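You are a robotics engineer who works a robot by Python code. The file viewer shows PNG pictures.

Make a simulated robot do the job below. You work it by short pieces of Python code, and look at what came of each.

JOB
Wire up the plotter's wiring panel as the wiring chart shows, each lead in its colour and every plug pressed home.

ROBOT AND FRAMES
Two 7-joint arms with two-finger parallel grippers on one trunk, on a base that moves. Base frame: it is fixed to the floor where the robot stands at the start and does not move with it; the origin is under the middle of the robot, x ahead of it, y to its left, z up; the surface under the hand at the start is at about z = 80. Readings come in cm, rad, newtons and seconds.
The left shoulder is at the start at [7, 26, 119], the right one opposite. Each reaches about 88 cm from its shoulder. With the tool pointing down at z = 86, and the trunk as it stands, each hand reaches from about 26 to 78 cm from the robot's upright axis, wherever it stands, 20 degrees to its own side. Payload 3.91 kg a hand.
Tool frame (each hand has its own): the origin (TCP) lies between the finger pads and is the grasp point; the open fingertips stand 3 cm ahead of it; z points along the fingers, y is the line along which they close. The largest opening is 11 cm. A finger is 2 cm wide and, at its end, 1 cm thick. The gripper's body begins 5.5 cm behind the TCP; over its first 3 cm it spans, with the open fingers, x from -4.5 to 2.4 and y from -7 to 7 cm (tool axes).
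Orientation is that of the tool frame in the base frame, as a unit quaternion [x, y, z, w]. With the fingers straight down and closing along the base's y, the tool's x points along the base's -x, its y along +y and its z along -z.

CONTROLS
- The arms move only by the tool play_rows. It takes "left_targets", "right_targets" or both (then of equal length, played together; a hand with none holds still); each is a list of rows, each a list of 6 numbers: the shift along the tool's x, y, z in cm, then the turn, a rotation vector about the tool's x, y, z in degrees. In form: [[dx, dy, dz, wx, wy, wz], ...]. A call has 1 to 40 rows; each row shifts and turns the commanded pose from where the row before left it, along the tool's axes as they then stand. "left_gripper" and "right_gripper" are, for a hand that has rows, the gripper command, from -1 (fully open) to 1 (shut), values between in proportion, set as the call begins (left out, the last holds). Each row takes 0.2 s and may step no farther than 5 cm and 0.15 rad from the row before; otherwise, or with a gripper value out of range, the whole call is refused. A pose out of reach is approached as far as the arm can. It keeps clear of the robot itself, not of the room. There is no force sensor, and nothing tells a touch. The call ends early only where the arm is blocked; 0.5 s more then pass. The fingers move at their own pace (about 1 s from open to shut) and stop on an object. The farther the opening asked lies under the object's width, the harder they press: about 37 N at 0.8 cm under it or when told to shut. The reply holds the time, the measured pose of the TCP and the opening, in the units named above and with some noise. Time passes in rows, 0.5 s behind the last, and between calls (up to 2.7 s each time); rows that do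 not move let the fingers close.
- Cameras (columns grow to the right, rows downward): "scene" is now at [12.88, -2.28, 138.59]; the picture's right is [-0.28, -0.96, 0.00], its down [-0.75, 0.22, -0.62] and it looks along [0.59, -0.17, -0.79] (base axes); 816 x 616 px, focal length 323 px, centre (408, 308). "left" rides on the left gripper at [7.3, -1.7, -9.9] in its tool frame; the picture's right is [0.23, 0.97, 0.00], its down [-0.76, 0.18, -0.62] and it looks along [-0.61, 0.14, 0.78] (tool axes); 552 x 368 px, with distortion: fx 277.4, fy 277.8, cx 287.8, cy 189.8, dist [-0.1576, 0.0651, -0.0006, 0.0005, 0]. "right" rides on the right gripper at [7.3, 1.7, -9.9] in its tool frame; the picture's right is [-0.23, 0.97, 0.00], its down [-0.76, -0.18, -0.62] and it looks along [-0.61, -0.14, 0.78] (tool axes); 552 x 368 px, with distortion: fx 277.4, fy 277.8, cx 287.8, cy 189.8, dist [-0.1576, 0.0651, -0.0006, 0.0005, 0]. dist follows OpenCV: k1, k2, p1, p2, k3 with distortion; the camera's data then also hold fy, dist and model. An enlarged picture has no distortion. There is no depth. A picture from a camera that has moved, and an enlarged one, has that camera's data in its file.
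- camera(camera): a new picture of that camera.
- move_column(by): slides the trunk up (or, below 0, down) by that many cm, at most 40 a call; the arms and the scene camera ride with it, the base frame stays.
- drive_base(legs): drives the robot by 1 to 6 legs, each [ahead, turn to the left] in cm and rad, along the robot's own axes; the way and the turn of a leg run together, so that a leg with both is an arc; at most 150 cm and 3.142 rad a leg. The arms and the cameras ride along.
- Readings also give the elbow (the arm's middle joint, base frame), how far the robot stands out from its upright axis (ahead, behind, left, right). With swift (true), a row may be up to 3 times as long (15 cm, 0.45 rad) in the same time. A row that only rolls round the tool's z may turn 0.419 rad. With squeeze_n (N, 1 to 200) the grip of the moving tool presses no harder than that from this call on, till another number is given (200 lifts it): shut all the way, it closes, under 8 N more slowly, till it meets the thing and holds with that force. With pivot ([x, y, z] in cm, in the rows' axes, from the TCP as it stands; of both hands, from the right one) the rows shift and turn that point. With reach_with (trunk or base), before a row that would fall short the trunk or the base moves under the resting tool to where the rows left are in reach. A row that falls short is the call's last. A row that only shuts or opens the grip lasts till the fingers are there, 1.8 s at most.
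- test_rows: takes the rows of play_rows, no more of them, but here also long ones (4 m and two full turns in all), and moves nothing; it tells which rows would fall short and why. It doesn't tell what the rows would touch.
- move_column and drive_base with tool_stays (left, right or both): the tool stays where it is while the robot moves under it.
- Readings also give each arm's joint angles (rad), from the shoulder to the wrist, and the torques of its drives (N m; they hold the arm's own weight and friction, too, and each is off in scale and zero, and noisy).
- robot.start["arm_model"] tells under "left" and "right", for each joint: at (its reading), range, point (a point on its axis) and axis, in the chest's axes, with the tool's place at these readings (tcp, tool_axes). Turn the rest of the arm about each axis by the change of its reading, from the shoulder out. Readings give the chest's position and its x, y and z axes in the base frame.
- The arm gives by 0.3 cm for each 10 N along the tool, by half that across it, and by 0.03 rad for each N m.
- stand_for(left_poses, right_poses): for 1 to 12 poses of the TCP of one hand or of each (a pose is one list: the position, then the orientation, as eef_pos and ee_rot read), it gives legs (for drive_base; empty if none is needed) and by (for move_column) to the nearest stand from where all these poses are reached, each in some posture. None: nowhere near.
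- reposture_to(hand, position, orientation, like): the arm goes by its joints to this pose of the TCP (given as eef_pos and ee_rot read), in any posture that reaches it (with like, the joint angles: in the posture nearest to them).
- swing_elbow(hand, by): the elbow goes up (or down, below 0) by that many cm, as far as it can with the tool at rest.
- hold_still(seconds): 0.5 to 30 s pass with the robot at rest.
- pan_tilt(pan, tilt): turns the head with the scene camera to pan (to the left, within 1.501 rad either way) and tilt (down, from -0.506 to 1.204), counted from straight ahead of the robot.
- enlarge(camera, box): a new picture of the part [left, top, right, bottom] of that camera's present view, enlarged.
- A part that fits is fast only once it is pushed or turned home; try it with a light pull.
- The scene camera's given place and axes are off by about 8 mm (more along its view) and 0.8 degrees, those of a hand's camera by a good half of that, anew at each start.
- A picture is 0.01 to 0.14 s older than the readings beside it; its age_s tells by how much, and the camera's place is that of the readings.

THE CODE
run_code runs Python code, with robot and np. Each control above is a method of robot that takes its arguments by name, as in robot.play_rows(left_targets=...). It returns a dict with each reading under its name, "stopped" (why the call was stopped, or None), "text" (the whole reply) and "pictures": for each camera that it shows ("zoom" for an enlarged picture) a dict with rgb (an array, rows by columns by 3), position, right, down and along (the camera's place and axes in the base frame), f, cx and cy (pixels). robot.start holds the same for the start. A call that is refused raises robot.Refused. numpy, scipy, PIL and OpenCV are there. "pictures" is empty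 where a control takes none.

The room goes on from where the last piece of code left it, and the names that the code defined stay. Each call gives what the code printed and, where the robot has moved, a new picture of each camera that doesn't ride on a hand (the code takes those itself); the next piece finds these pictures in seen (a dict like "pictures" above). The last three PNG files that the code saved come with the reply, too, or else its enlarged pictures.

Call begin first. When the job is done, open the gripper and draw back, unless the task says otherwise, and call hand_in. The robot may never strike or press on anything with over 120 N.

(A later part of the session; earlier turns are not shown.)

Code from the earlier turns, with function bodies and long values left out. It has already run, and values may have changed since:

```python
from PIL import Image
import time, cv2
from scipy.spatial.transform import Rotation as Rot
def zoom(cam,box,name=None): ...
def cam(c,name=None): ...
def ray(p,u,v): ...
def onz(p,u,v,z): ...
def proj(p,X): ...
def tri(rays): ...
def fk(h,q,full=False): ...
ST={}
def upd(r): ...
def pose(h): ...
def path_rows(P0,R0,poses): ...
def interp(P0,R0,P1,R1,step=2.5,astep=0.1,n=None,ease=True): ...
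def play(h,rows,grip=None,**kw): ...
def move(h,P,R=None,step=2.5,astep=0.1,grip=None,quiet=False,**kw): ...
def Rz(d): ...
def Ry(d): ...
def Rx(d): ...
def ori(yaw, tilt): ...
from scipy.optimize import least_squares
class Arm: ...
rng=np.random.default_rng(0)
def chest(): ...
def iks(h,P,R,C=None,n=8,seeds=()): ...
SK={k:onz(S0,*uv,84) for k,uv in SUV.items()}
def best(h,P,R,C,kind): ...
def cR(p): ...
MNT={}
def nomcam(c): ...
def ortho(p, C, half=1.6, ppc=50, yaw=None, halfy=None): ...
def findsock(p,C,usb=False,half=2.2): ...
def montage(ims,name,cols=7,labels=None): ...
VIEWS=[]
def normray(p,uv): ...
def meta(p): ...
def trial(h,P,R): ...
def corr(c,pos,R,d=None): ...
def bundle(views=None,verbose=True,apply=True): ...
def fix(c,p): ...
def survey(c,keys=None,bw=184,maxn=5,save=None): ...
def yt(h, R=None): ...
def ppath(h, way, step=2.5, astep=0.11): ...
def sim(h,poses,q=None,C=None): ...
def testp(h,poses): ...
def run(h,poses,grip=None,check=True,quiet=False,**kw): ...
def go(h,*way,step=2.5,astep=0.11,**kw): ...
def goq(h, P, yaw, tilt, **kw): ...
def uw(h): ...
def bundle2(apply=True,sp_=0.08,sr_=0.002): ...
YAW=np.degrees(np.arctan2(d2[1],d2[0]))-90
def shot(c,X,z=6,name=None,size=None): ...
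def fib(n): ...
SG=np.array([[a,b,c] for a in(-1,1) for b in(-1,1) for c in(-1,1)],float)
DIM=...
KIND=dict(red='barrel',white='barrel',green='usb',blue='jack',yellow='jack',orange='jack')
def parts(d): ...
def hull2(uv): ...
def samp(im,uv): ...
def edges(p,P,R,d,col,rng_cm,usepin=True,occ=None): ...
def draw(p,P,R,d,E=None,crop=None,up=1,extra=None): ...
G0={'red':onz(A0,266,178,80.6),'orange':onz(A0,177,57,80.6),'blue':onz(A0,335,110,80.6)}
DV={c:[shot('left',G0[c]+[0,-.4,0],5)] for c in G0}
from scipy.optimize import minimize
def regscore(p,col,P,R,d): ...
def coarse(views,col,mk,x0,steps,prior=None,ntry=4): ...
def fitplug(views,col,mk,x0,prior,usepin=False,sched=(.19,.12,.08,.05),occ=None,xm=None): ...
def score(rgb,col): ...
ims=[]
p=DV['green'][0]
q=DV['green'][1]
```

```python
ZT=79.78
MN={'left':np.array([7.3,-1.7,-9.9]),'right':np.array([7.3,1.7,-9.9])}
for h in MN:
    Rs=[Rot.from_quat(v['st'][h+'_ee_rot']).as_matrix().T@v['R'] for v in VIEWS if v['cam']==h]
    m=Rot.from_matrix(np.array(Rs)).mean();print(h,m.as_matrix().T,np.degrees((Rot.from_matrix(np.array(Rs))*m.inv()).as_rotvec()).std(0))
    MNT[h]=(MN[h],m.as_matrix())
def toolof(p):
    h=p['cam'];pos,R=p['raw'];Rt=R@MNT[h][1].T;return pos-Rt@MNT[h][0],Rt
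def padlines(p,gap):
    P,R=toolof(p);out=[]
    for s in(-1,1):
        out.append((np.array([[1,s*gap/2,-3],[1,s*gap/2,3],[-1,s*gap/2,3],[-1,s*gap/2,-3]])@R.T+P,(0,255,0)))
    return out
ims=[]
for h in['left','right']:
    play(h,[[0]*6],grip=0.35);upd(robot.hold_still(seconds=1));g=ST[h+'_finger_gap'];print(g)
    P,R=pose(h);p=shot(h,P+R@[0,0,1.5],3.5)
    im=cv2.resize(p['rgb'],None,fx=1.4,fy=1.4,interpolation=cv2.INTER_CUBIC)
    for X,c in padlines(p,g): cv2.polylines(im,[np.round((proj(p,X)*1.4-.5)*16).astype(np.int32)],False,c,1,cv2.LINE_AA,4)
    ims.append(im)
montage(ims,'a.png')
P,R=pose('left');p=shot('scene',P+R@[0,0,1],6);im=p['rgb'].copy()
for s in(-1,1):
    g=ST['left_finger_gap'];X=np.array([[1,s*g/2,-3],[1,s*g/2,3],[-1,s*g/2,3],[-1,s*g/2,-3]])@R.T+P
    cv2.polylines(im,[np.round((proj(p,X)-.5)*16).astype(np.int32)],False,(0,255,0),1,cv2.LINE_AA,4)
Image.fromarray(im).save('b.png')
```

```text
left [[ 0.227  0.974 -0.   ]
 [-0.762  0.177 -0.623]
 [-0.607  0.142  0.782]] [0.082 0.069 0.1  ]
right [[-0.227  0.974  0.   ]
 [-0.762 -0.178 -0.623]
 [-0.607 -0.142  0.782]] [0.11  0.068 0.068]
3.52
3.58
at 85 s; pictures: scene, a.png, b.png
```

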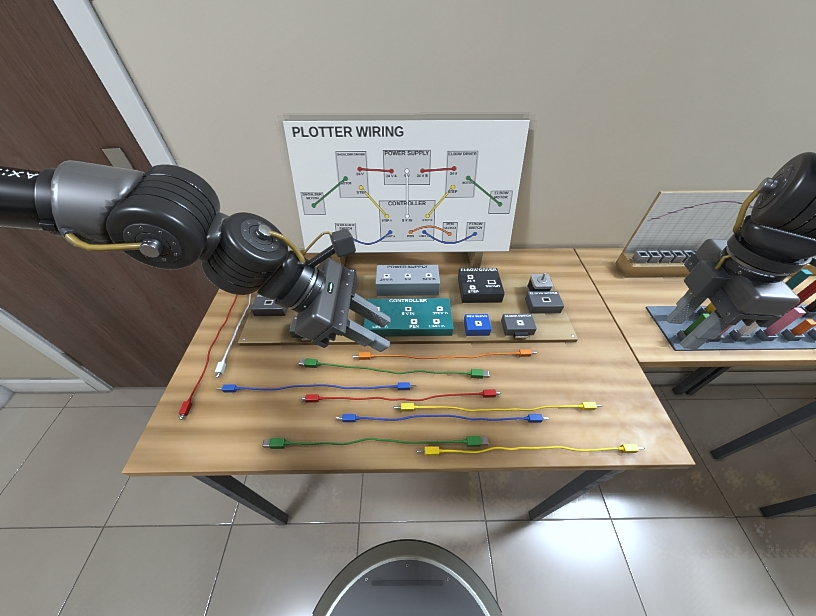

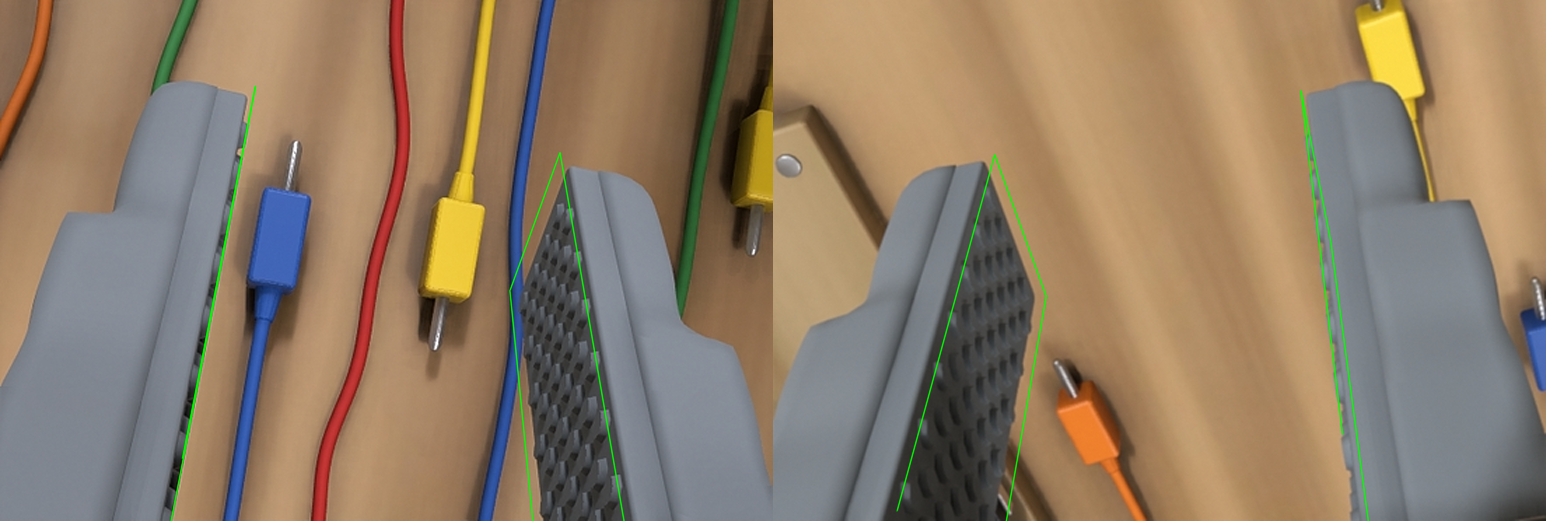

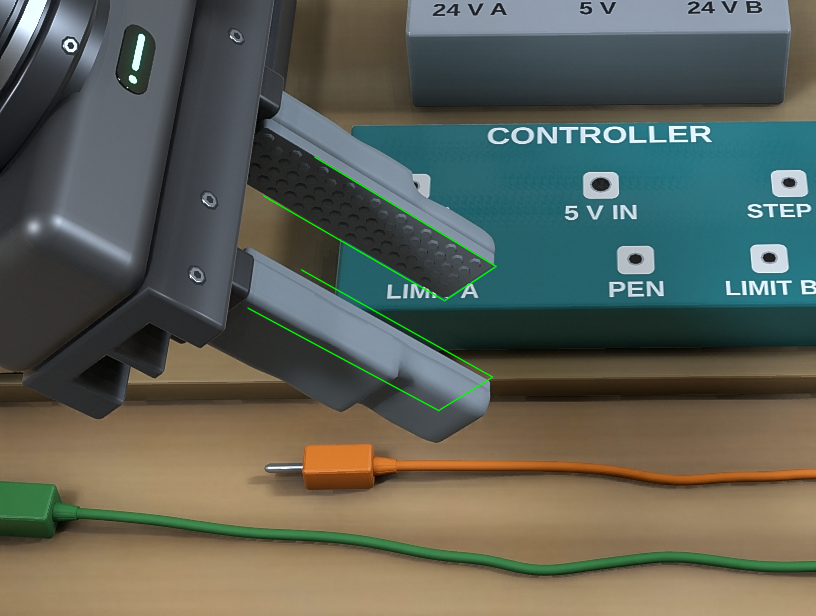

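```python
def gcmd(gap): return float(np.clip(1-gap/5.5,-1,1))
def settle(t=0.5): upd(robot.hold_still(seconds=t))
def fingocc(p,gap,T=None):
    P,R=toolof(p) if T is None else T;out=[]
    for s in(-1,1):
        for z0,z1,th in[(0.3,3.0,1.05),(-5.5,0.4,1.8)]:
            X=np.array([[a,s*(gap/2+b),c] for a in(-1,1) for b in(0.05,th) for c in(z0,z1)])@R.T+P
            uv=proj(p,X);out.append(uv[hull2(uv)].astype(np.float32))
    return out
def tablefit(p,col,P0,psi,wide=True,z=None,occ=None):
    d=DIM[KIND[col]];z=ZT+d['H']/2 if z is None else z
    mk=lambda x,i:(np.array([x[0],x[1],z]),Rz(x[2]),d)
    x=np.array([P0[0],P0[1],psi]);sc=0
    if wide: x,sc=coarse([p],col,mk,x,[.4,.4,8])
    x,info=fitplug([p],col,mk,x,[1,1,20],occ=[occ] if occ else None)
    P,R,_=mk(x,0);info['sc']=sc
    return P,x[2],info,draw(p,P,R,d,info['E'][0],crop=360,up=2 if p['cam']=='scene' else 1)
TILT=55
def grasp_pose(P,psi,a=None,clear=0.15,s0=-0.3):
    a=TILT if a is None else a
    R=ori(psi+180,-a);corner=np.array([P[0],P[1],ZT+clear])+Rz(psi)[:,0]*s0
    return corner-R@np.array([-1,0,3.]),R
def rel(h,T0,T1,step=1.0,astep=0.06,grip=None,**kw):
    return play(h,path_rows(*T0,interp(*T0,*T1,step,astep)),grip,**kw)
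def pyaw(h,psi):
    y=psi+180;c=-230 if h=='left' else -120
    return y+360*round((c-y)/360)
Pp,psi=np.array([53.04,-32.86,80.38]),-82.6
G,R=grasp_pose(Pp,psi)
goq('left',G+[0,0,10],pyaw('left',psi),-TILT,grip=gcmd(2.3))
goq('left',G+[0,0,2.2],pyaw('left',psi),-TILT,step=1.5);settle()
p=shot('left',Pp,5);print(ST['left_finger_gap'])
Pp,psi,info,im=tablefit(p,'red',Pp,psi,occ=fingocc(p,ST['left_finger_gap']));print(Pp,psi,info['n'],info['inl'])
T=toolof(p);print(T[0],pose('left')[0])
q=shot('scene',Pp+[0,4,3],3.5)
montage([im,q['rgb']],'a.png')
```

```text
left at [ 52.86 -30.66  92.31] err [ 0.1   0.03 -0.16] rot err [0.02 0.02 0.18] q [ 1.5   0.19 -1.92  1.85 -0.26 -0.18 -1.65] yt [ 97.6 -55. ]
left at [ 52.86 -30.8   84.79] err [ 0.1  -0.11  0.12] rot err [-0.2  -0.01 -0.37] q [ 1.35  0.17 -1.98  1.72 -0.18 -0.15 -1.81] yt [ 97.  -55.2]
2.36
[ 52.908 -32.971  80.38 ] -82.17615823533507 69 0.93
[ 52.783 -30.816  84.951] [ 52.87 -30.79  84.8 ]
at 90 s; pictures: scene, a.png
```

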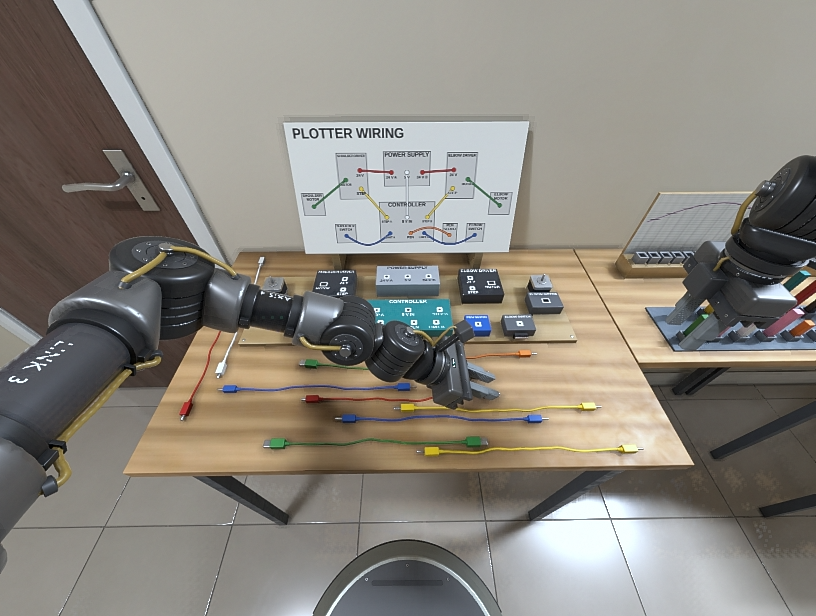

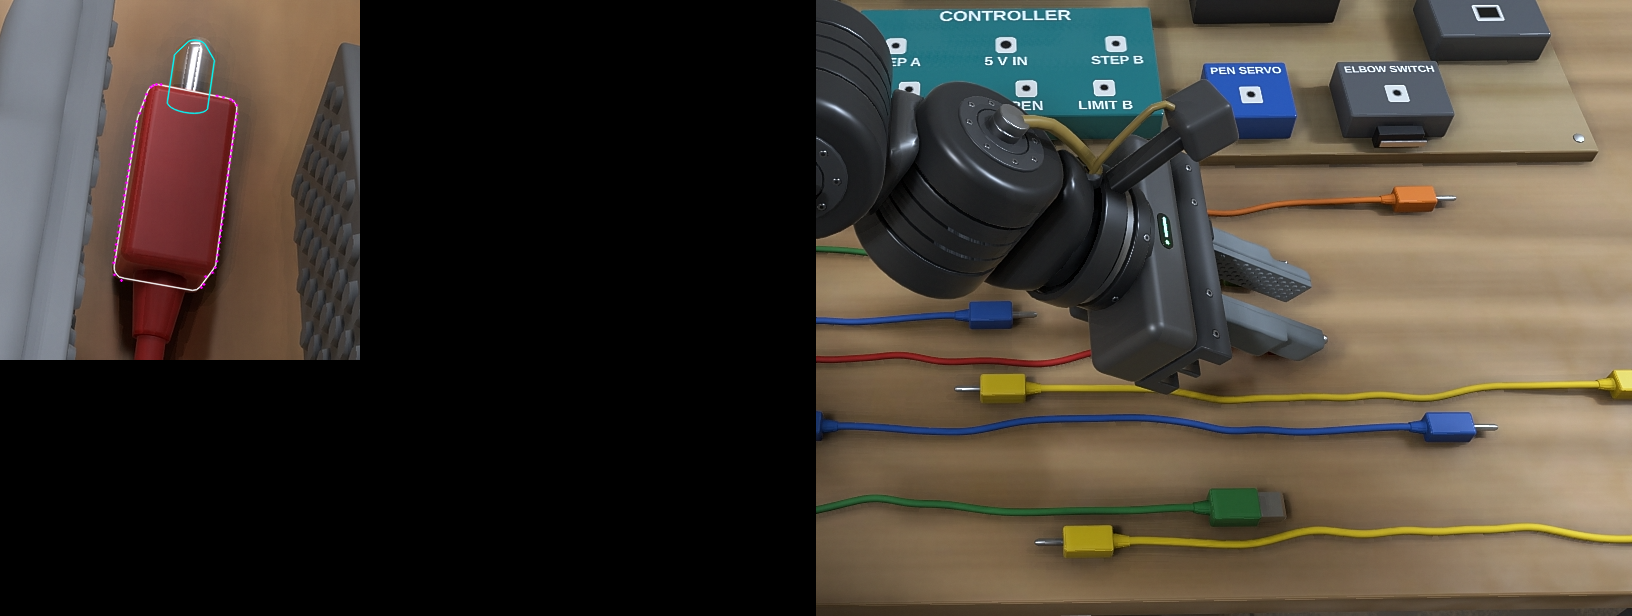

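```python
G,R=grasp_pose(Pp,psi)
rel('left',T,(G+[0,0,0.7],R));settle()
p=shot('left',Pp,5);T=toolof(p)
Pp,psi,info,im1=tablefit(p,'red',Pp,psi,occ=fingocc(p,ST['left_finger_gap']));G,R=grasp_pose(Pp,psi)
print(Pp,psi,info['n'],info['inl'],'off',T[0]-G,np.degrees(Rot.from_matrix(T[1]@R.T).as_rotvec()))
rel('left',T,(G,R),step=.4);settle()
p=shot('left',Pp,5);T=toolof(p)
Pp,psi,info,im2=tablefit(p,'red',Pp,psi,occ=fingocc(p,ST['left_finger_gap']));G,R=grasp_pose(Pp,psi)
print(Pp,psi,info['n'],info['inl'],'off',T[0]-G,np.degrees(Rot.from_matrix(T[1]@R.T).as_rotvec()),pose('left')[0]-G)
play('left',[[0]*6],grip=1,squeeze_n=10);play('left',[[0]*6]*3,grip=1,squeeze_n=200);settle();print(ST['left_finger_gap'])
p=shot('left',Pp,5);T=toolof(p)
Pp,psi,info,im3=tablefit(p,'red',Pp,psi,wide=False)
print(Pp,psi,info['n'],info['inl'],'in tool',T[1].T@(Pp-T[0]),T[1].T@Rz(psi)[:,0])
HP=(T[1].T@(Pp-T[0]),T[1].T@Rz(psi))
rel('left',T,(T[0]+[0,0,5],T[1]));settle()
p=shot('left',Pp+[0,0,5],5);T=toolof(p)
im4=draw(p,T[0]+T[1]@HP[0],T[1]@HP[1],DIM['barrel'],crop=360)
montage([im1,im2,im3,im4],'a.png')
```

```text
[ 52.948 -32.93   80.38 ] -82.6304961236202 68 0.66 off [-0.129 -0.1    0.567] [0.088 0.051 0.157]
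[ 52.976 -32.867  80.38 ] -82.1210114148633 68 0.84 off [0.008 0.079 0.135] [-0.051 -0.03  -0.201] [0.053 0.083 0.12 ]
1.06
[ 52.961 -32.895  80.38 ] -82.74974041123879 41 0.93 in tool [-0.516  0.056  3.13 ] [0.573 0.008 0.82 ]
at 98 s; pictures: scene, a.png
```

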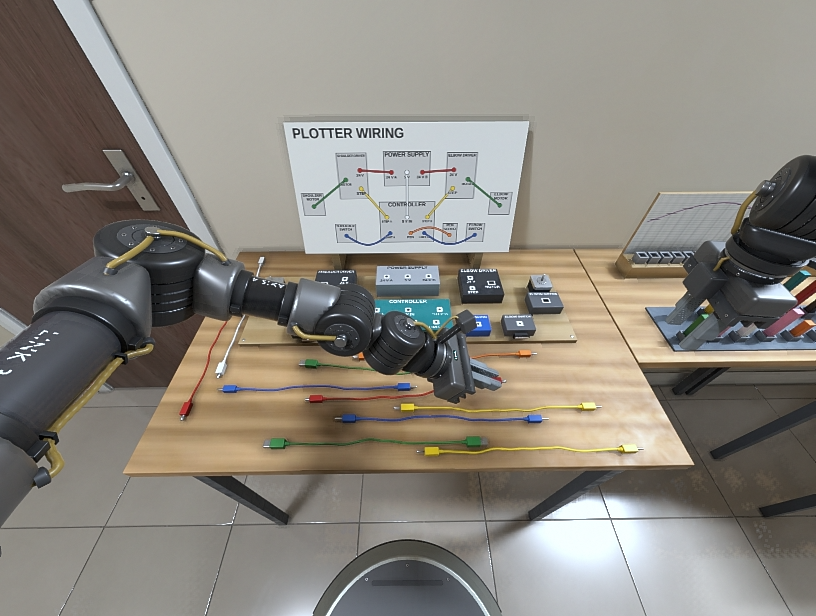

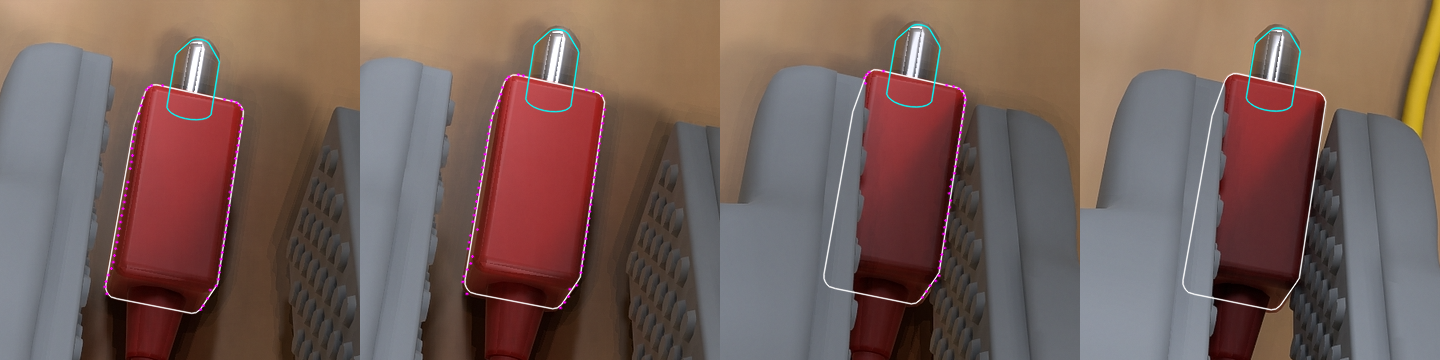

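```python
HOLD={'left':dict(P=HP[0],R=HP[1],col='red')}
y0,t0=yt('left')
way=[([52,-25,97],y0,-55),([51,-15,107],y0,-50),([50,-8,112],y0,-45),([50,-10,120],y0,-40)]
ps=ppath('left',way,2.0);print(sim('left',ps),testp('left',ps))
run('left',ps);settle(1.5)
p=shot('scene',[50,-5,100],2,'a.png')
```

```text
{'err': np.float64(0.0), 'margin': np.float64(0.3), 'mend': np.float64(0.41), 'elbow': 111, 'q': array([ 2.15,  0.67, -1.61,  2.1 , -0.82,  0.49, -1.28])} every row is in reach
left at [ 50.04 -10.07 120.13] err [ 0.04 -0.07  0.13] rot err [ 0.14 -0.16  0.07] q [ 2.26  0.66 -1.78  2.11 -0.68  0.5  -1.25] yt [ 97.8 -39.9]
at 106 s; pictures: scene, a.png
```

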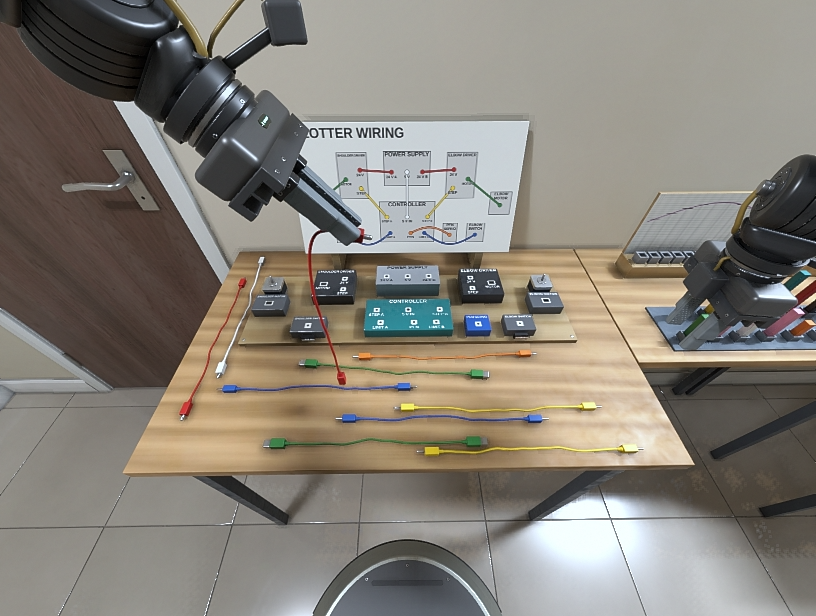

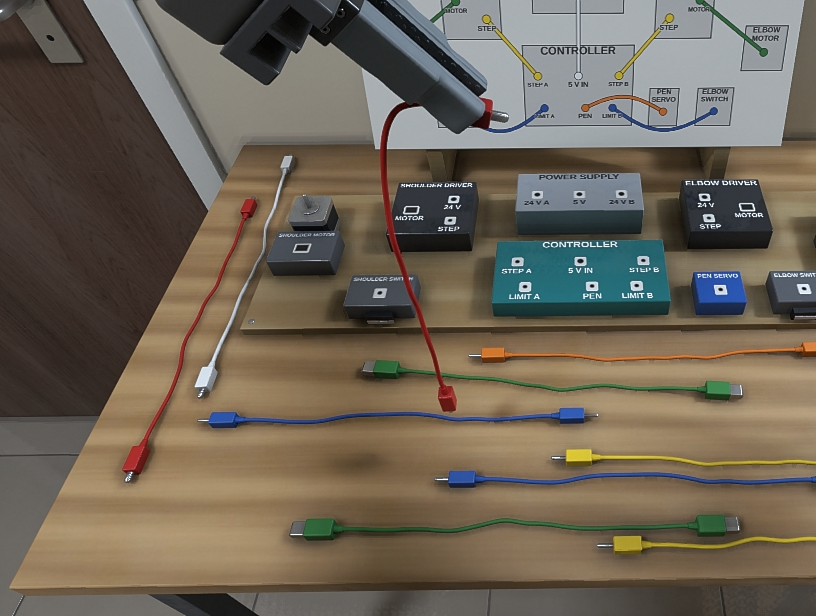

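```python
y0,t0=yt('left');u=uw('left');print(u)
for Pe in ([54,-14,119],[56,-10,119],[52,-10,119]):
  for mid in (-25,0):
    way=[([54,-8,119],y0+(-170-u),mid),(Pe,y0+(-45-u),35)]
    ps=ppath('left',way,2.0);print(Pe,mid,sim('left',ps),testp('left',ps)[:150])
for y in(30,50,70,90):
    print(y,[round(best('right',[x,yy,95],ori(y,35),chest(),'ins'),2) for x,yy in[(56,-18),(60,-18),(60,-14),(56,-24)]])
```

```text
-262.1693020935371
[54, -14, 119] -25 {'err': np.float64(0.0), 'margin': np.float64(0.29), 'mend': np.float64(0.4), 'elbow': 139, 'q': array([ 2.3 ,  0.41, -1.73,  2.12, -0.93,  0.14,  2.58])} every row is in reach
[54, -14, 119] 0 {'err': np.float64(0.0), 'margin': np.float64(0.37), 'mend': np.float64(0.4), 'elbow': 139, 'q': array([ 2.3 ,  0.41, -1.73,  2.12, -0.93,  0.14,  2.58])} every row is in reach
[56, -10, 119] -25 {'err': np.float64(0.0), 'margin': np.float64(0.29), 'mend': np.float64(0.43), 'elbow': 139, 'q': array([ 2.29,  0.5 , -1.77,  2.08, -0.93,  0.18,  2.45])} every row is in reach
[56, -10, 119] 0 {'err': np.float64(0.0), 'margin': np.float64(0.37), 'mend': np.float64(0.43), 'elbow': 139, 'q': array([ 2.29,  0.5 , -1.77,  2.08, -0.93,  0.18,  2.45])} every row is in reach
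[52, -10, 119] -25 {'err': np.float64(0.0), 'margin': np.float64(0.29), 'mend': np.float64(0.29), 'elbow': 139, 'q': array([ 2.33,  0.53, -1.74,  2.22, -0.93,  0.16,  2.57])} every row is in reach
[52, -10, 119] 0 {'err': np.float64(0.0), 'margin': np.float64(0.29), 'mend': np.float64(0.29), 'elbow': 139, 'q': array([ 2.33,  0.53, -1.74,  2.22, -0.94,  0.16,  2.57])} every row is in reach
30 [-1, 0.08, 0.08, -1]
50 [0.39, 0.52, 0.53, 0.28]
70 [0.46, 0.6, 0.65, 0.36]
90 [0.57, 0.68, 0.69, 0.49]
at 106 s; pictures: scene
```

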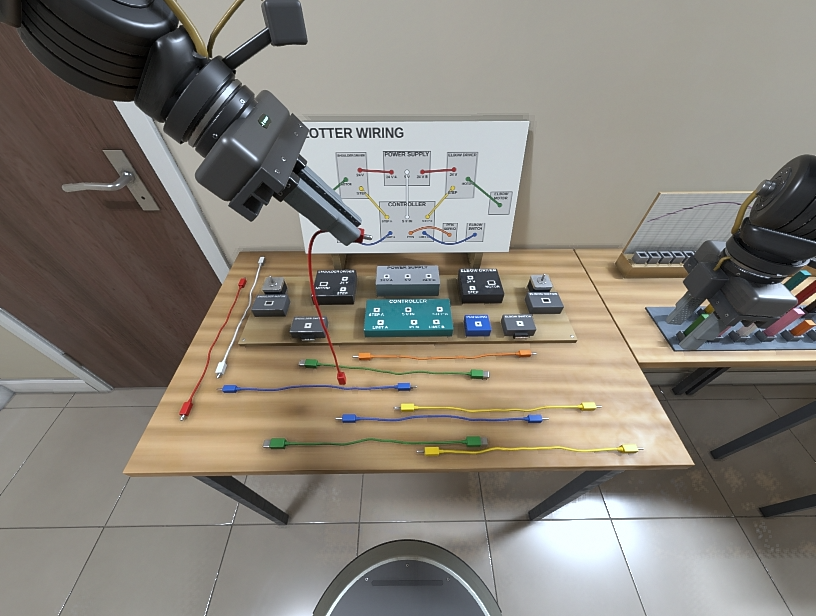

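```python
way=[([54,-8,121],y0+(-170-u),-10),([55,-13,121],y0+(-45-u),35)]
go('left',*way,astep=0.09);settle(2)
p=shot('scene',[56,-18,108],2.2,'a.png')
Pl,Rl=pose('left')
cam('left','b.png')
```

```text
left at [ 54.85 -12.94 121.03] err [-0.15  0.06  0.03] rot err [ 0.02 -0.07 -0.15] q [ 2.19  0.44 -1.53  2.05 -1.13  0.18  2.5 ] yt [-45.1  35. ]
at 119 s; pictures: scene, a.png, b.png
```

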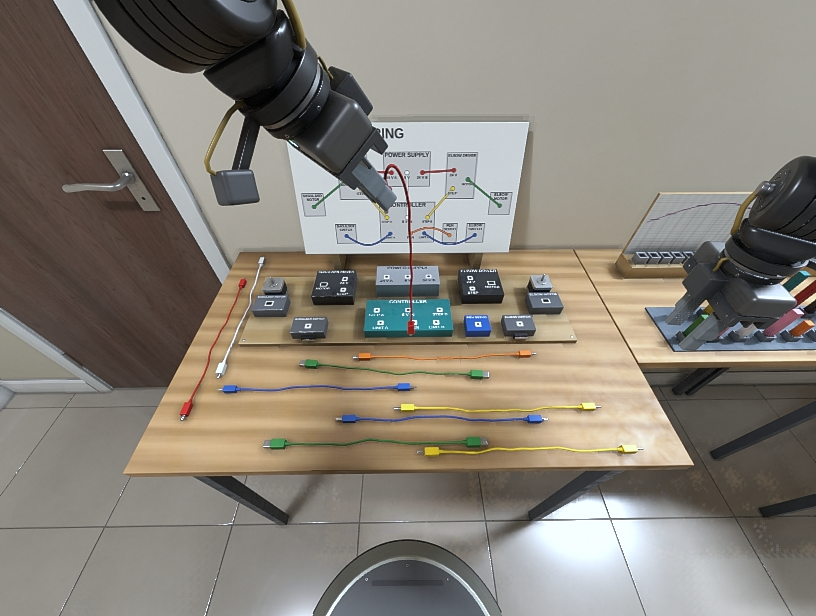

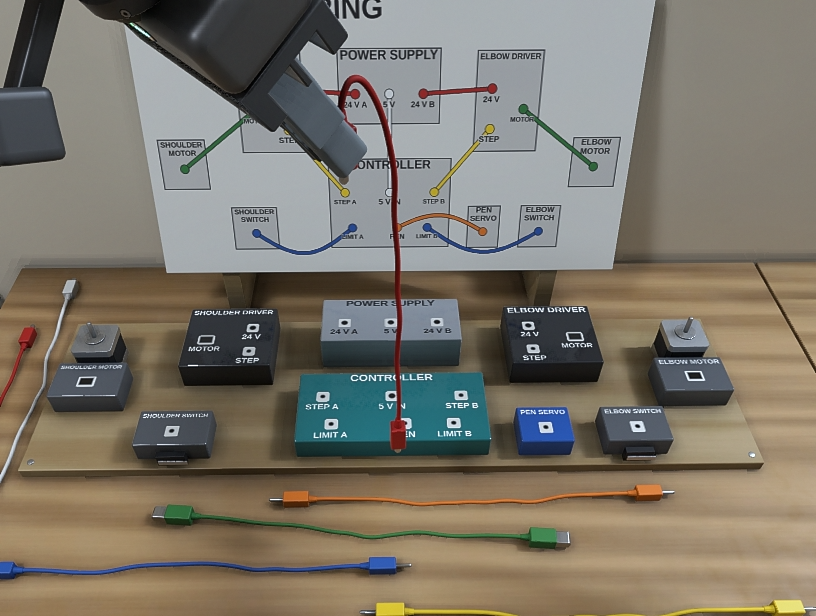

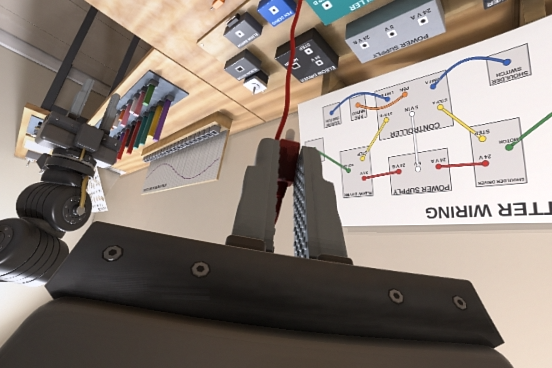

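```python
Ph=onz(p,398,435,95);print(Ph,onz(p,398,435,97))
def plugR(yaw,rv=(0,0,0)):
    # pin straight down; plug y along the closing axis of a hand with this yaw; rv = lean in degrees (base axes)
    return Rot.from_rotvec(np.radians(rv)).as_matrix()@Rz(yaw)@np.array([[0,0,-1],[0,-1,0],[-1,0,0.]])
print(ori(0,35)@HOLD['left']['R'],plugR(0))
AIRP=np.array([0.2,0,2.55])
R=ori(65,35);G=Ph-R@AIRP
goq('right',G-Rz(65)[:,0]*8,-295,35,grip=gcmd(4));settle(1)
a=fix('right',cam('right','a.png'));b=shot('scene',Ph,6);c=shot('right',Ph,3)
montage([b['rgb'][120:492,130:682],c['rgb']],'b.png')
```

```text
[ 56.311 -17.436  95.   ] [ 54.735 -17.561  97.   ]
[[ 0.001  0.    -1.   ]
 [ 0.008 -1.    -0.   ]
 [-1.    -0.008 -0.001]] [[ 0.  0. -1.]
 [ 0. -1.  0.]
 [-1.  0.  0.]]
right at [ 52.49 -26.04  97.23] err [ 0.11 -0.18  0.03] rot err [ 0.5  -0.13 -0.2 ] q [ 1.81  0.58 -1.93  2.34 -0.76 -0.38  2.15] yt [64.8 35.5]
at 124 s; pictures: scene, a.png, b.png
```

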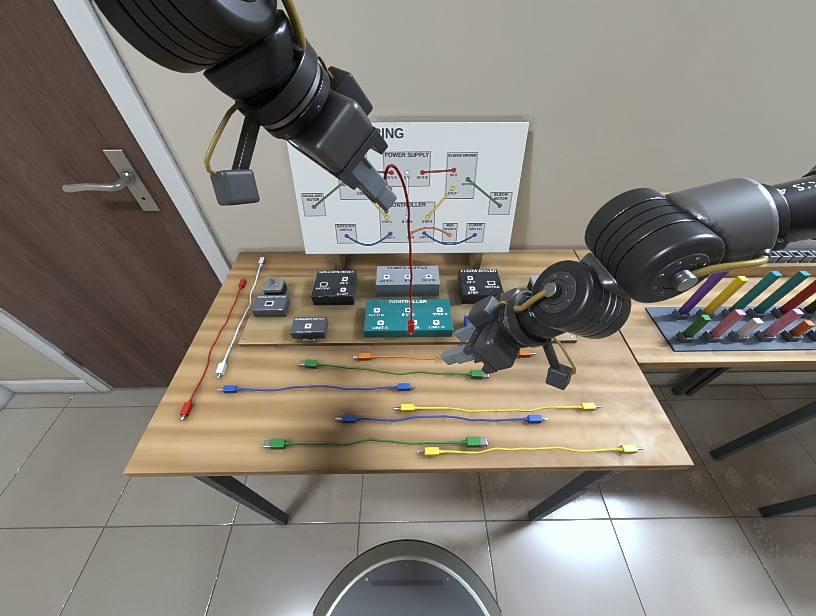

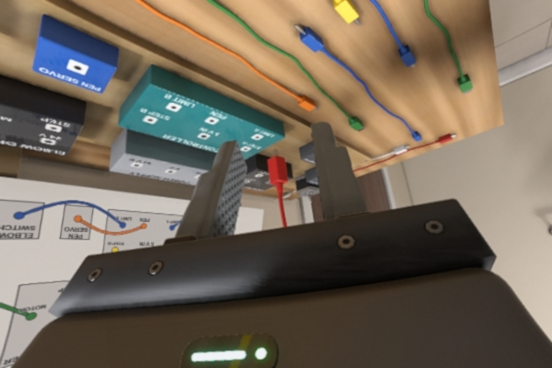

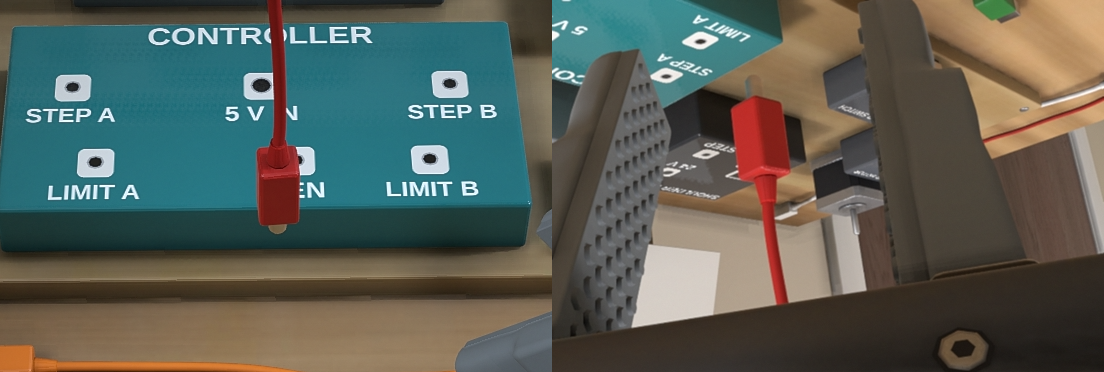

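```python
def blob(p,col,X,maxd=8):
    ppc=p['f']/((np.array(X)-p['position'])@p['along']);k=max(3,int(.7*ppc)|1)
    m=(cv2.GaussianBlur(score(p['rgb'],col),(0,0),1)>.5).astype(np.uint8)
    m=cv2.morphologyEx(m,cv2.MORPH_CLOSE,np.ones((3,3),np.uint8))
    m=cv2.morphologyEx(m,cv2.MORPH_OPEN,cv2.getStructuringElement(cv2.MORPH_ELLIPSE,(k,k)))
    n,lab,st,ce=cv2.connectedComponentsWithStats(m);u=proj(p,X)[0]
    c=[(np.linalg.norm(ce[i]+.5-u)/ppc,ce[i]+.5,st[i,4]/ppc**2) for i in range(1,n) if .8<st[i,4]/ppc**2<10]
    c=[x for x in c if x[0]<maxd]
    return min(c,key=lambda x:x[0])[1] if c else None
def airfit(views,col,P0,yaw0=None,lean=(0,0),useblob=True,occ=None,off=.05):
    d=DIM[KIND[col]];nv=len(views)
    if useblob:
        bl=[blob(p,col,P0) for p in views]
        if all(b is not None for b in bl) and nv>1: P0,e=tri([ray(p,*b) for p,b in zip(views,bl)]);print('   blob',P0,np.round(e,2))
        else: print('   no blob',bl)
    mk=lambda x,i:(x[:3]+(x[6+3*(i-1):9+3*(i-1)] if i else 0),plugR(x[3],[x[4],x[5],0]),d)
    st=np.r_[.2,.2,.2,10,4,4,np.zeros(3*nv-3)]
    ys=[yaw0] if yaw0 is not None else ([20,50,80] if KIND[col]!='usb' else [0,45,90,135])
    c=[coarse(views,col,mk,np.r_[P0,y,lean,np.zeros(3*nv-3)],st,ntry=2) for y in ys]
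    x,sc=max(c,key=lambda t:t[1])
    x,info=fitplug(views,col,mk,x,np.r_[1,1,1,30,10,10,[off*2]*(3*nv-3)],occ=occ)
    ims=[draw(p,*mk(x,i),info['E'][i],crop=300,up=2 if p['cam']=='scene' else 1) for i,p in enumerate(views)]
    print('   air',x[:3],'yaw/lean',x[3:6].round(1),'off',x[6:],info['n'],info['inl'],'sd',info['sd'][:6].round(2))
    return x,ims
x,ims=airfit([c,b],'red',Ph)
settle(1.3)
v=[shot('right',x[:3],5),shot('scene',x[:3],6)]
x,ims2=airfit(v,'red',x[:3])
montage(ims+ims2,'a.png')
```

```text
blob [ 58.299 -17.284  92.83 ] [0.01 0.01]
   air [ 58.263 -17.327  92.816] yaw/lean [ 7.  -0.6 -0.9] off [ 0.012  0.043 -0.007] 142 0.92 sd [0.06 0.08 0.04 0.92 0.47 0.8 ]
   blob [ 58.292 -17.282  92.85 ] [0. 0.]
   air [ 58.282 -17.297  92.803] yaw/lean [ 7.4 -0.6 -0.1] off [ 0.014  0.019 -0.015] 136 0.93 sd [0.05 0.07 0.03 0.94 0.48 0.63]
at 125 s; pictures: scene, a.png
```

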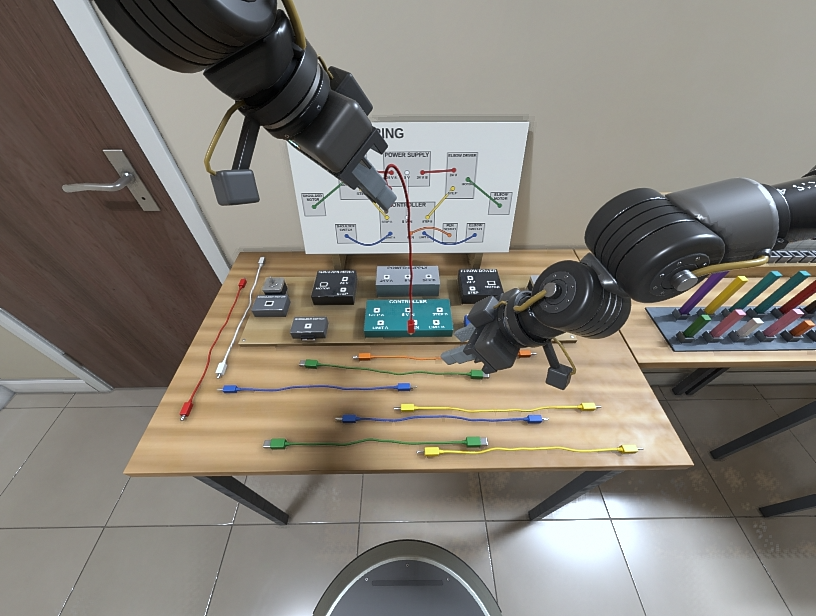

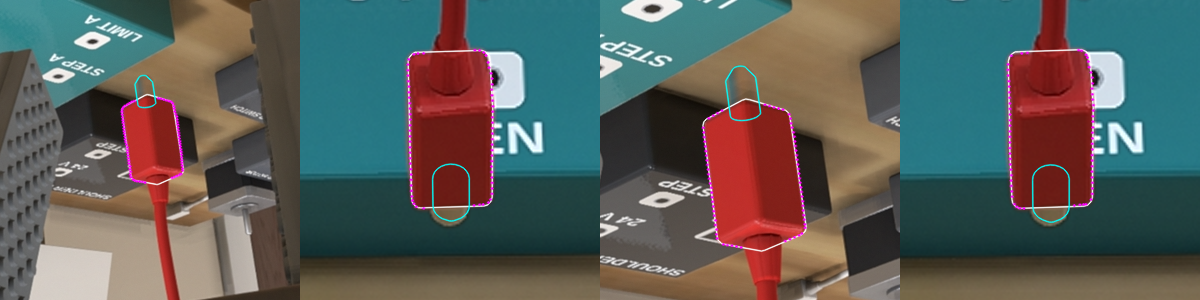

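```python
def air_pose(x,yaw):
    R=Rot.from_rotvec(np.radians([x[4],x[5],0])).as_matrix()@ori(yaw,35)
    return x[:3]-R@AIRP,R
yw=x[3]+90;G,R=air_pose(x,yw)
goq('right',G-Rz(yw)[:,0]*4,yw-360,35,grip=gcmd(3));settle(1)
v=[shot('right',x[:3],5),shot('scene',x[:3],6)];x[3]=yw
x,ims=airfit(v,'red',x[:3],yw,useblob=False,occ=[fingocc(v[0],3),None]);yw=x[3];G,R=air_pose(x,yw)
rel('right',toolof(v[0]),(G,R),step=1);settle(.5)
v=[shot('right',x[:3],5)];T=toolof(v[0])
x2,ims2=airfit(v,'red',x[:3],yw,useblob=False,occ=[fingocc(v[0],3)])
print(T[1].T@(x[:3]-T[0]),T[1].T@(x2[:3]-T[0]))
q=shot('scene',x[:3],6)
montage(ims+ims2+[q['rgb'][158:458,258:558]],'a.png')
```

```text
right at [ 59.15 -22.34  95.13] err [0.19 0.19 0.11] rot err [ 0.04  0.15 -0.07] q [ 1.74  0.5  -1.94  1.84 -0.66  0.21  1.38] yt [97.4 35.1]
   air [ 58.357 -17.217  92.754] yaw/lean [98.3 -0.9  0.1] off [-0.003 -0.056 -0.052] 137 0.99 sd [0.   0.07 0.03 0.64 0.49 0.36]
   air [ 58.248 -17.194  92.747] yaw/lean [100.1  -1.3   0.5] off [] 71 1.0 sd [0.   0.09 0.04 0.84 2.66 0.35]
[ 0.105 -0.182  2.528] [ 0.077 -0.078  2.556]
at 130 s; pictures: scene, a.png
```

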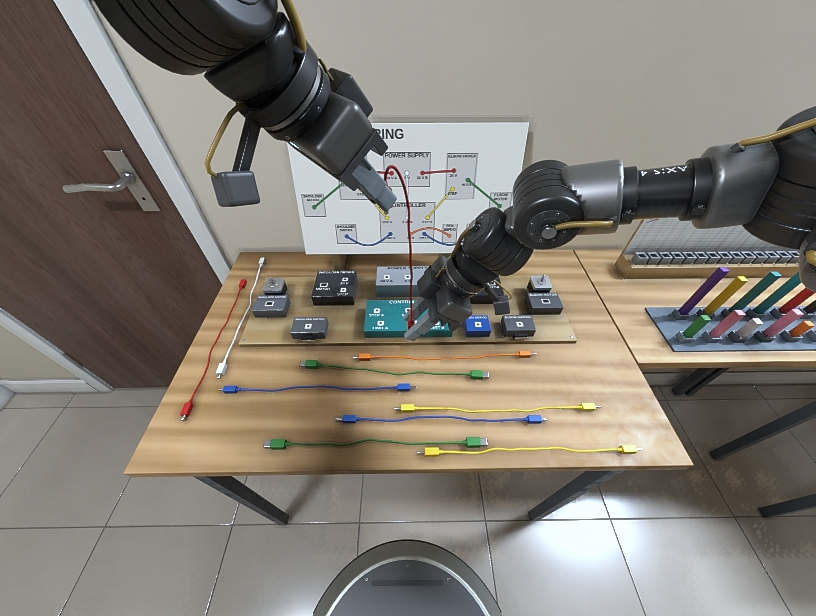

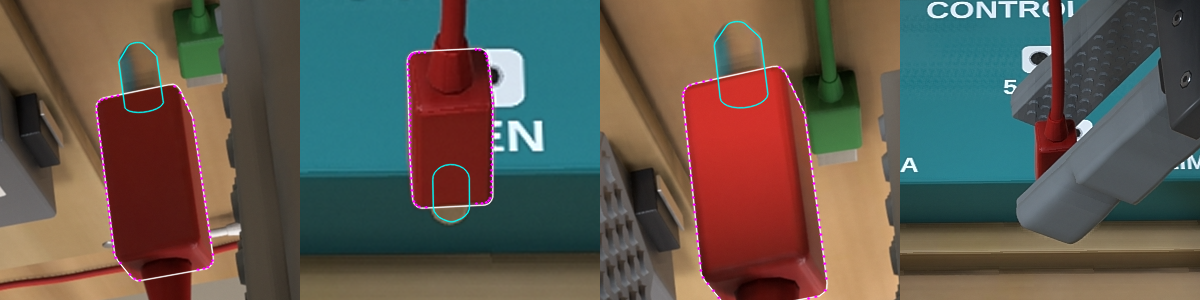

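```python
def close(h):
    play(h,[[0]*6],grip=1,squeeze_n=10);play(h,[[0]*6]*3,grip=1,squeeze_n=200);settle();print('gap',ST[h+'_finger_gap'])
def inhand(h,prior=(.03,.04,.03,.7,1,1),upd_=True,z=5):
    # refit the held plug in the hand's own camera; prior: along the view ray, sideways, along pin ; pitch, roll, side lean (deg)
    H=HOLD[h];P,R=pose(h);p=shot(h,P+R@H['P'],z);T=toolof(p);d=DIM[KIND[H['col']]]
    rayd=H['P']-T[1].T@(p['position']-T[0]);rayd/=np.linalg.norm(rayd);e2=np.array([0,1.,0]);e2=e2-rayd*(e2@rayd);e2/=np.linalg.norm(e2);e3=np.cross(rayd,e2)
    B=np.stack([rayd,e2,e3],1)
    f=lambda x:(H['P']+B@x[:3],H['R']@Rot.from_rotvec(np.radians([x[4],x[3],x[5]])).as_matrix())
    def mk(x,i): a,b=f(x);return T[0]+T[1]@a,T[1]@b,d
    occ=fingocc(p,d['W']-.12);k=int(np.argmin([np.linalg.norm(T[0]+T[1]@[0,s,0]-p['position']) for s in(-1,1)]))
    x,info=fitplug([p],H['col'],mk,np.zeros(6)+1e-3,[prior[0],.15,.3,*prior[3:]],occ=[occ[2*k:2*k+2]])
    a,b=f(x);print('   inhand',h,'d',x.round(2),'P',a,'dir',b[:,0],'pitch',np.degrees(np.arctan2(b[2,0],b[0,0])).round(1),info['n'],info['inl'])
    if upd_: H['P'],H['R']=a,b
    return draw(p,*mk(x,0),info['E'][0],crop=360),p
Pa=(x[:3]+x2[:3])/2;a=T[1].T@(Pa-T[0]);a[1]=0
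def snapR(Rt):
    pd=Rt[:,0].copy();pd[1]=0;pd/=np.linalg.norm(pd);y=np.array([0,-1.,0]);return np.stack([pd,y,np.cross(pd,y)],1)
HOLD['right']=dict(P=a,R=snapR(T[1].T@plugR(x[3],[x[4],x[5],0])),col='red')
close('right')
im1,_=inhand('right');im2,_=inhand('left')
montage([im1,im2],'a.png')
for h,k,ys in[('left','P_B',(-10,-25,-40,-55)),('right','ED_24',(20,35,50,65))]:
    print(h,[(y,round(best(h,SK[k]+[0,0,3.5]-Rz(y)[:,0]*2,ori(y,35),chest(),'ins'),2)) for y in ys])
s=fix('scene',cam('scene'))
print(onz(s,305,254,86),onz(s,512,254,86))
```

```text
gap 1.06
   inhand right d [-0.   -0.05  0.08 -0.02  0.21  0.32] P [ 0.024 -0.049  2.496] dir [ 0.572 -0.006  0.82 ] pitch 55.1 41 0.95
   inhand left d [-0.    0.    0.   -0.05 -0.25 -0.45] P [-0.518  0.057  3.126] dir [0.573 0.015 0.819] pitch 55.0 38 0.84
left [(-10, 0.34), (-25, 0.41), (-40, 0.44), (-55, 0.42)]
right [(20, 0.57), (35, 0.67), (50, 0.71), (65, 0.71)]
[84.609 11.943 86.   ] [ 89.605 -40.23   86.   ]
at 133 s; pictures: scene, a.png
```

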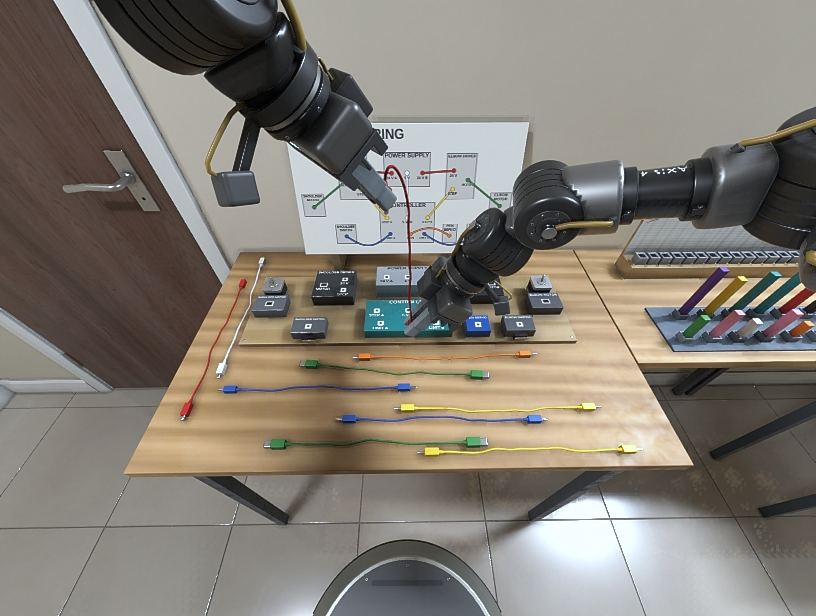

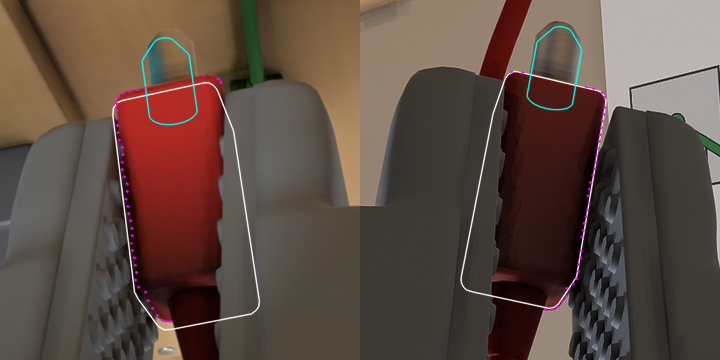

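```python
DIM['barrel'].update(Lp=.97,tl=.15,tr=.62)
def inhand(h,prior=(.03,.04,.03,.7,1,1),upd_=True,z=5):
    H=HOLD[h];HP0,HR0=H['P'].copy(),H['R'].copy();P,R=pose(h);p=shot(h,P+R@HP0,z);T=toolof(p);d=DIM[KIND[H['col']]]
    rayd=HP0-T[1].T@(p['position']-T[0]);rayd/=np.linalg.norm(rayd);e2=np.array([0,1.,0]);e2=e2-rayd*(e2@rayd);e2/=np.linalg.norm(e2);e3=np.cross(rayd,e2)
    B=np.stack([rayd,e2,e3],1)
    f=lambda x:(HP0+B@x[:3],HR0@Rot.from_rotvec(np.radians([x[4],x[3],x[5]])).as_matrix())
    def mk(x,i): a,b=f(x);return T[0]+T[1]@a,T[1]@b,d
    occ=fingocc(p,d['W']-.12);k=int(np.argmin([np.linalg.norm(T[0]+T[1]@[0,s,0]-p['position']) for s in(-1,1)]))
    x,info=fitplug([p],H['col'],mk,np.zeros(6)+1e-3,[prior[0],.15,.3,*prior[3:]],occ=[occ[2*k:2*k+2]])
    a,b=f(x);print('   inhand',h,'d',x.round(2),'P',a,'dir',b[:,0],'pitch',np.degrees(np.arctan2(b[2,0],b[0,0])).round(1),info['n'],info['inl'])
    if upd_: H['P'],H['R']=a,b
    return draw(p,*mk(x,0),info['E'][0],crop=360),p
def boxpts(x,y,z,s=1.5):
    g=[np.linspace(a,b,max(2,int(np.ceil((b-a)/s))+1)) for a,b in(x,y,z)];return np.stack(np.meshgrid(*g),-1).reshape(-1,3)
def cylpts(r,z0,z1,cx=0): return np.array([[cx+r*np.cos(a),r*np.sin(a),z] for z in np.arange(z0,z1+.1,2) for a in np.linspace(0,6.28,16,endpoint=False)])
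GP={h:np.vstack([boxpts((-1,1),(-3,3),(-5.5,3)),boxpts((-4.5,2.4),(-7,7),(-10.5,-5.5)),cylpts(5,-25,-11),boxpts((6,10.5),(MN[h][1]-2,MN[h][1]+2),(-13.5,-9))]) for h in MN}
from scipy.spatial import cKDTree
def clear2(TL,TR): return cKDTree(GP['left']@TL[1].T+TL[0]).query(GP['right']@TR[1].T+TR[0])[0].min()
def panel(X): return (np.array(X)-SK['C_5'])@Rz(YAW)
def world(u,v,z): X=SK['C_5']+Rz(YAW)@[u,v,0];X[2]=z;return X
def envclear(h,T):
    X=GP[h]@T[1].T+T[0];Y=panel(X);m=(np.abs(Y[:,1])<28)&(X[:,2]<118)
    return (18.0+np.maximum(0,X[m,2]-86)*.1-Y[m,0]).min() if m.any() else 99
def plugpos(h,T=None):
    P,R=pose(h) if T is None else T;return P+R@HOLD[h]['P']
def plugT(h,X,yaw):
    # tool pose with the plug's front face at X, pin straight down
    H=HOLD[h];R=plugR(yaw)@H['R'].T
    if (R[:,1]@Rz(yaw)[:,1])<0: R=plugR(yaw+180)@H['R'].T
    return np.array(X)+[0,0,1.2]-R@H['P'],R
def unw(h,yaw): return yaw-360 if h=='right' else yaw
def go2(L=None,Rr=None,step=2.0,astep=.09,minclear=2.0,dry=False,grips={}):
    # L, Rr: lists of (TCP, unwrapped yaw, tilt) of equal length
    W={h:w for h,w in(('left',L),('right',Rr)) if w};cur={h:(pose(h)[0],uw(h),yt(h)[1]) for h in W};out={h:[] for h in W}
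    E={h:Rot.from_matrix(pose(h)[1]@ori(*cur[h][1:]).T).as_rotvec() for h in W}
    for j in range(len(next(iter(W.values())))):
        n=int(np.ceil(max([max(np.linalg.norm(np.array(W[h][j][0])-cur[h][0])/step,(np.radians(np.hypot(W[h][j][1]-cur[h][1],W[h][j][2]-cur[h][2]))+np.linalg.norm(E[h]))/astep,1) for h in W])))
        if n>2:n+=2
        w=np.ones(n)
        if n>4: w[0]=w[-1]=0.33;w[1]=w[-2]=0.67
        for h in W:
            P,y,t=W[h][j];P=np.array(P,float);P0,y0,t0=cur[h]
            out[h]+=[(P0+(P-P0)*s,Rot.from_rotvec(E[h]*(1-s)).as_matrix()@ori(y0+(y-y0)*s,t0+(t-t0)*s)) for s in np.cumsum(w)/w.sum()]
            cur[h]=(P,y,t);E[h]=np.zeros(3)
    N=len(next(iter(out.values())));full={h:out.get(h,[pose(h)]*N) for h in MN}
    cl=min(clear2(a,b) for a,b in zip(full['left'],full['right']));ev=min(envclear(h,T) for h in out for T in out[h])
    span=max(np.linalg.norm(plugpos('left',a)-plugpos('right',b)) for a,b in zip(full['left'],full['right'])) if HOLD.get('left') and HOLD.get('right') else 0
    k=max(1,int(np.ceil(N/40)))
    t=robot.test_rows(**{h+'_targets':path_rows(*pose(h),out[h][::-1][::k][::-1]) for h in out})['text']
    print('   rows',N,'hands clear %.1f chart clear %.1f span %.1f'%(cl,ev,span),t if not t.startswith('every') else '')
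    if dry or cl<minclear or ev<1 or span>30.5 or not t.startswith('every'):
        if not dry: print('NOT RUN')
        return False
    rows={h:path_rows(*pose(h),out[h]) for h in out}
    for i in range(0,N,40):
        r=upd(robot.play_rows(**{h+'_targets':rows[h][i:i+40] for h in out},**{h+'_gripper':g for h,g in grips.items()}))
        bad=r.get('stopped') or any(np.linalg.norm(pose(h)[0]-out[h][min(N,i+40)-1][0])>1 for h in out)
        if bad: print(r['text']);return False
    return True
def wp(h,X,yaw): return (plugT(h,X,yaw)[0],unw(h,yaw),35)
ok=go2([wp('left',world(-6,6,103),-45),wp('left',world(9.2,-3,95),-40)],[wp('right',world(-6,-14,100),60),wp('right',world(9.2,-22,96),50)])
settle(1);shot('scene',world(5,-12,92),2.5,'a.png');
```

```text
rows 23 hands clear 10.5 chart clear 6.6 span 25.3
at 139 s; pictures: scene, a.png
```

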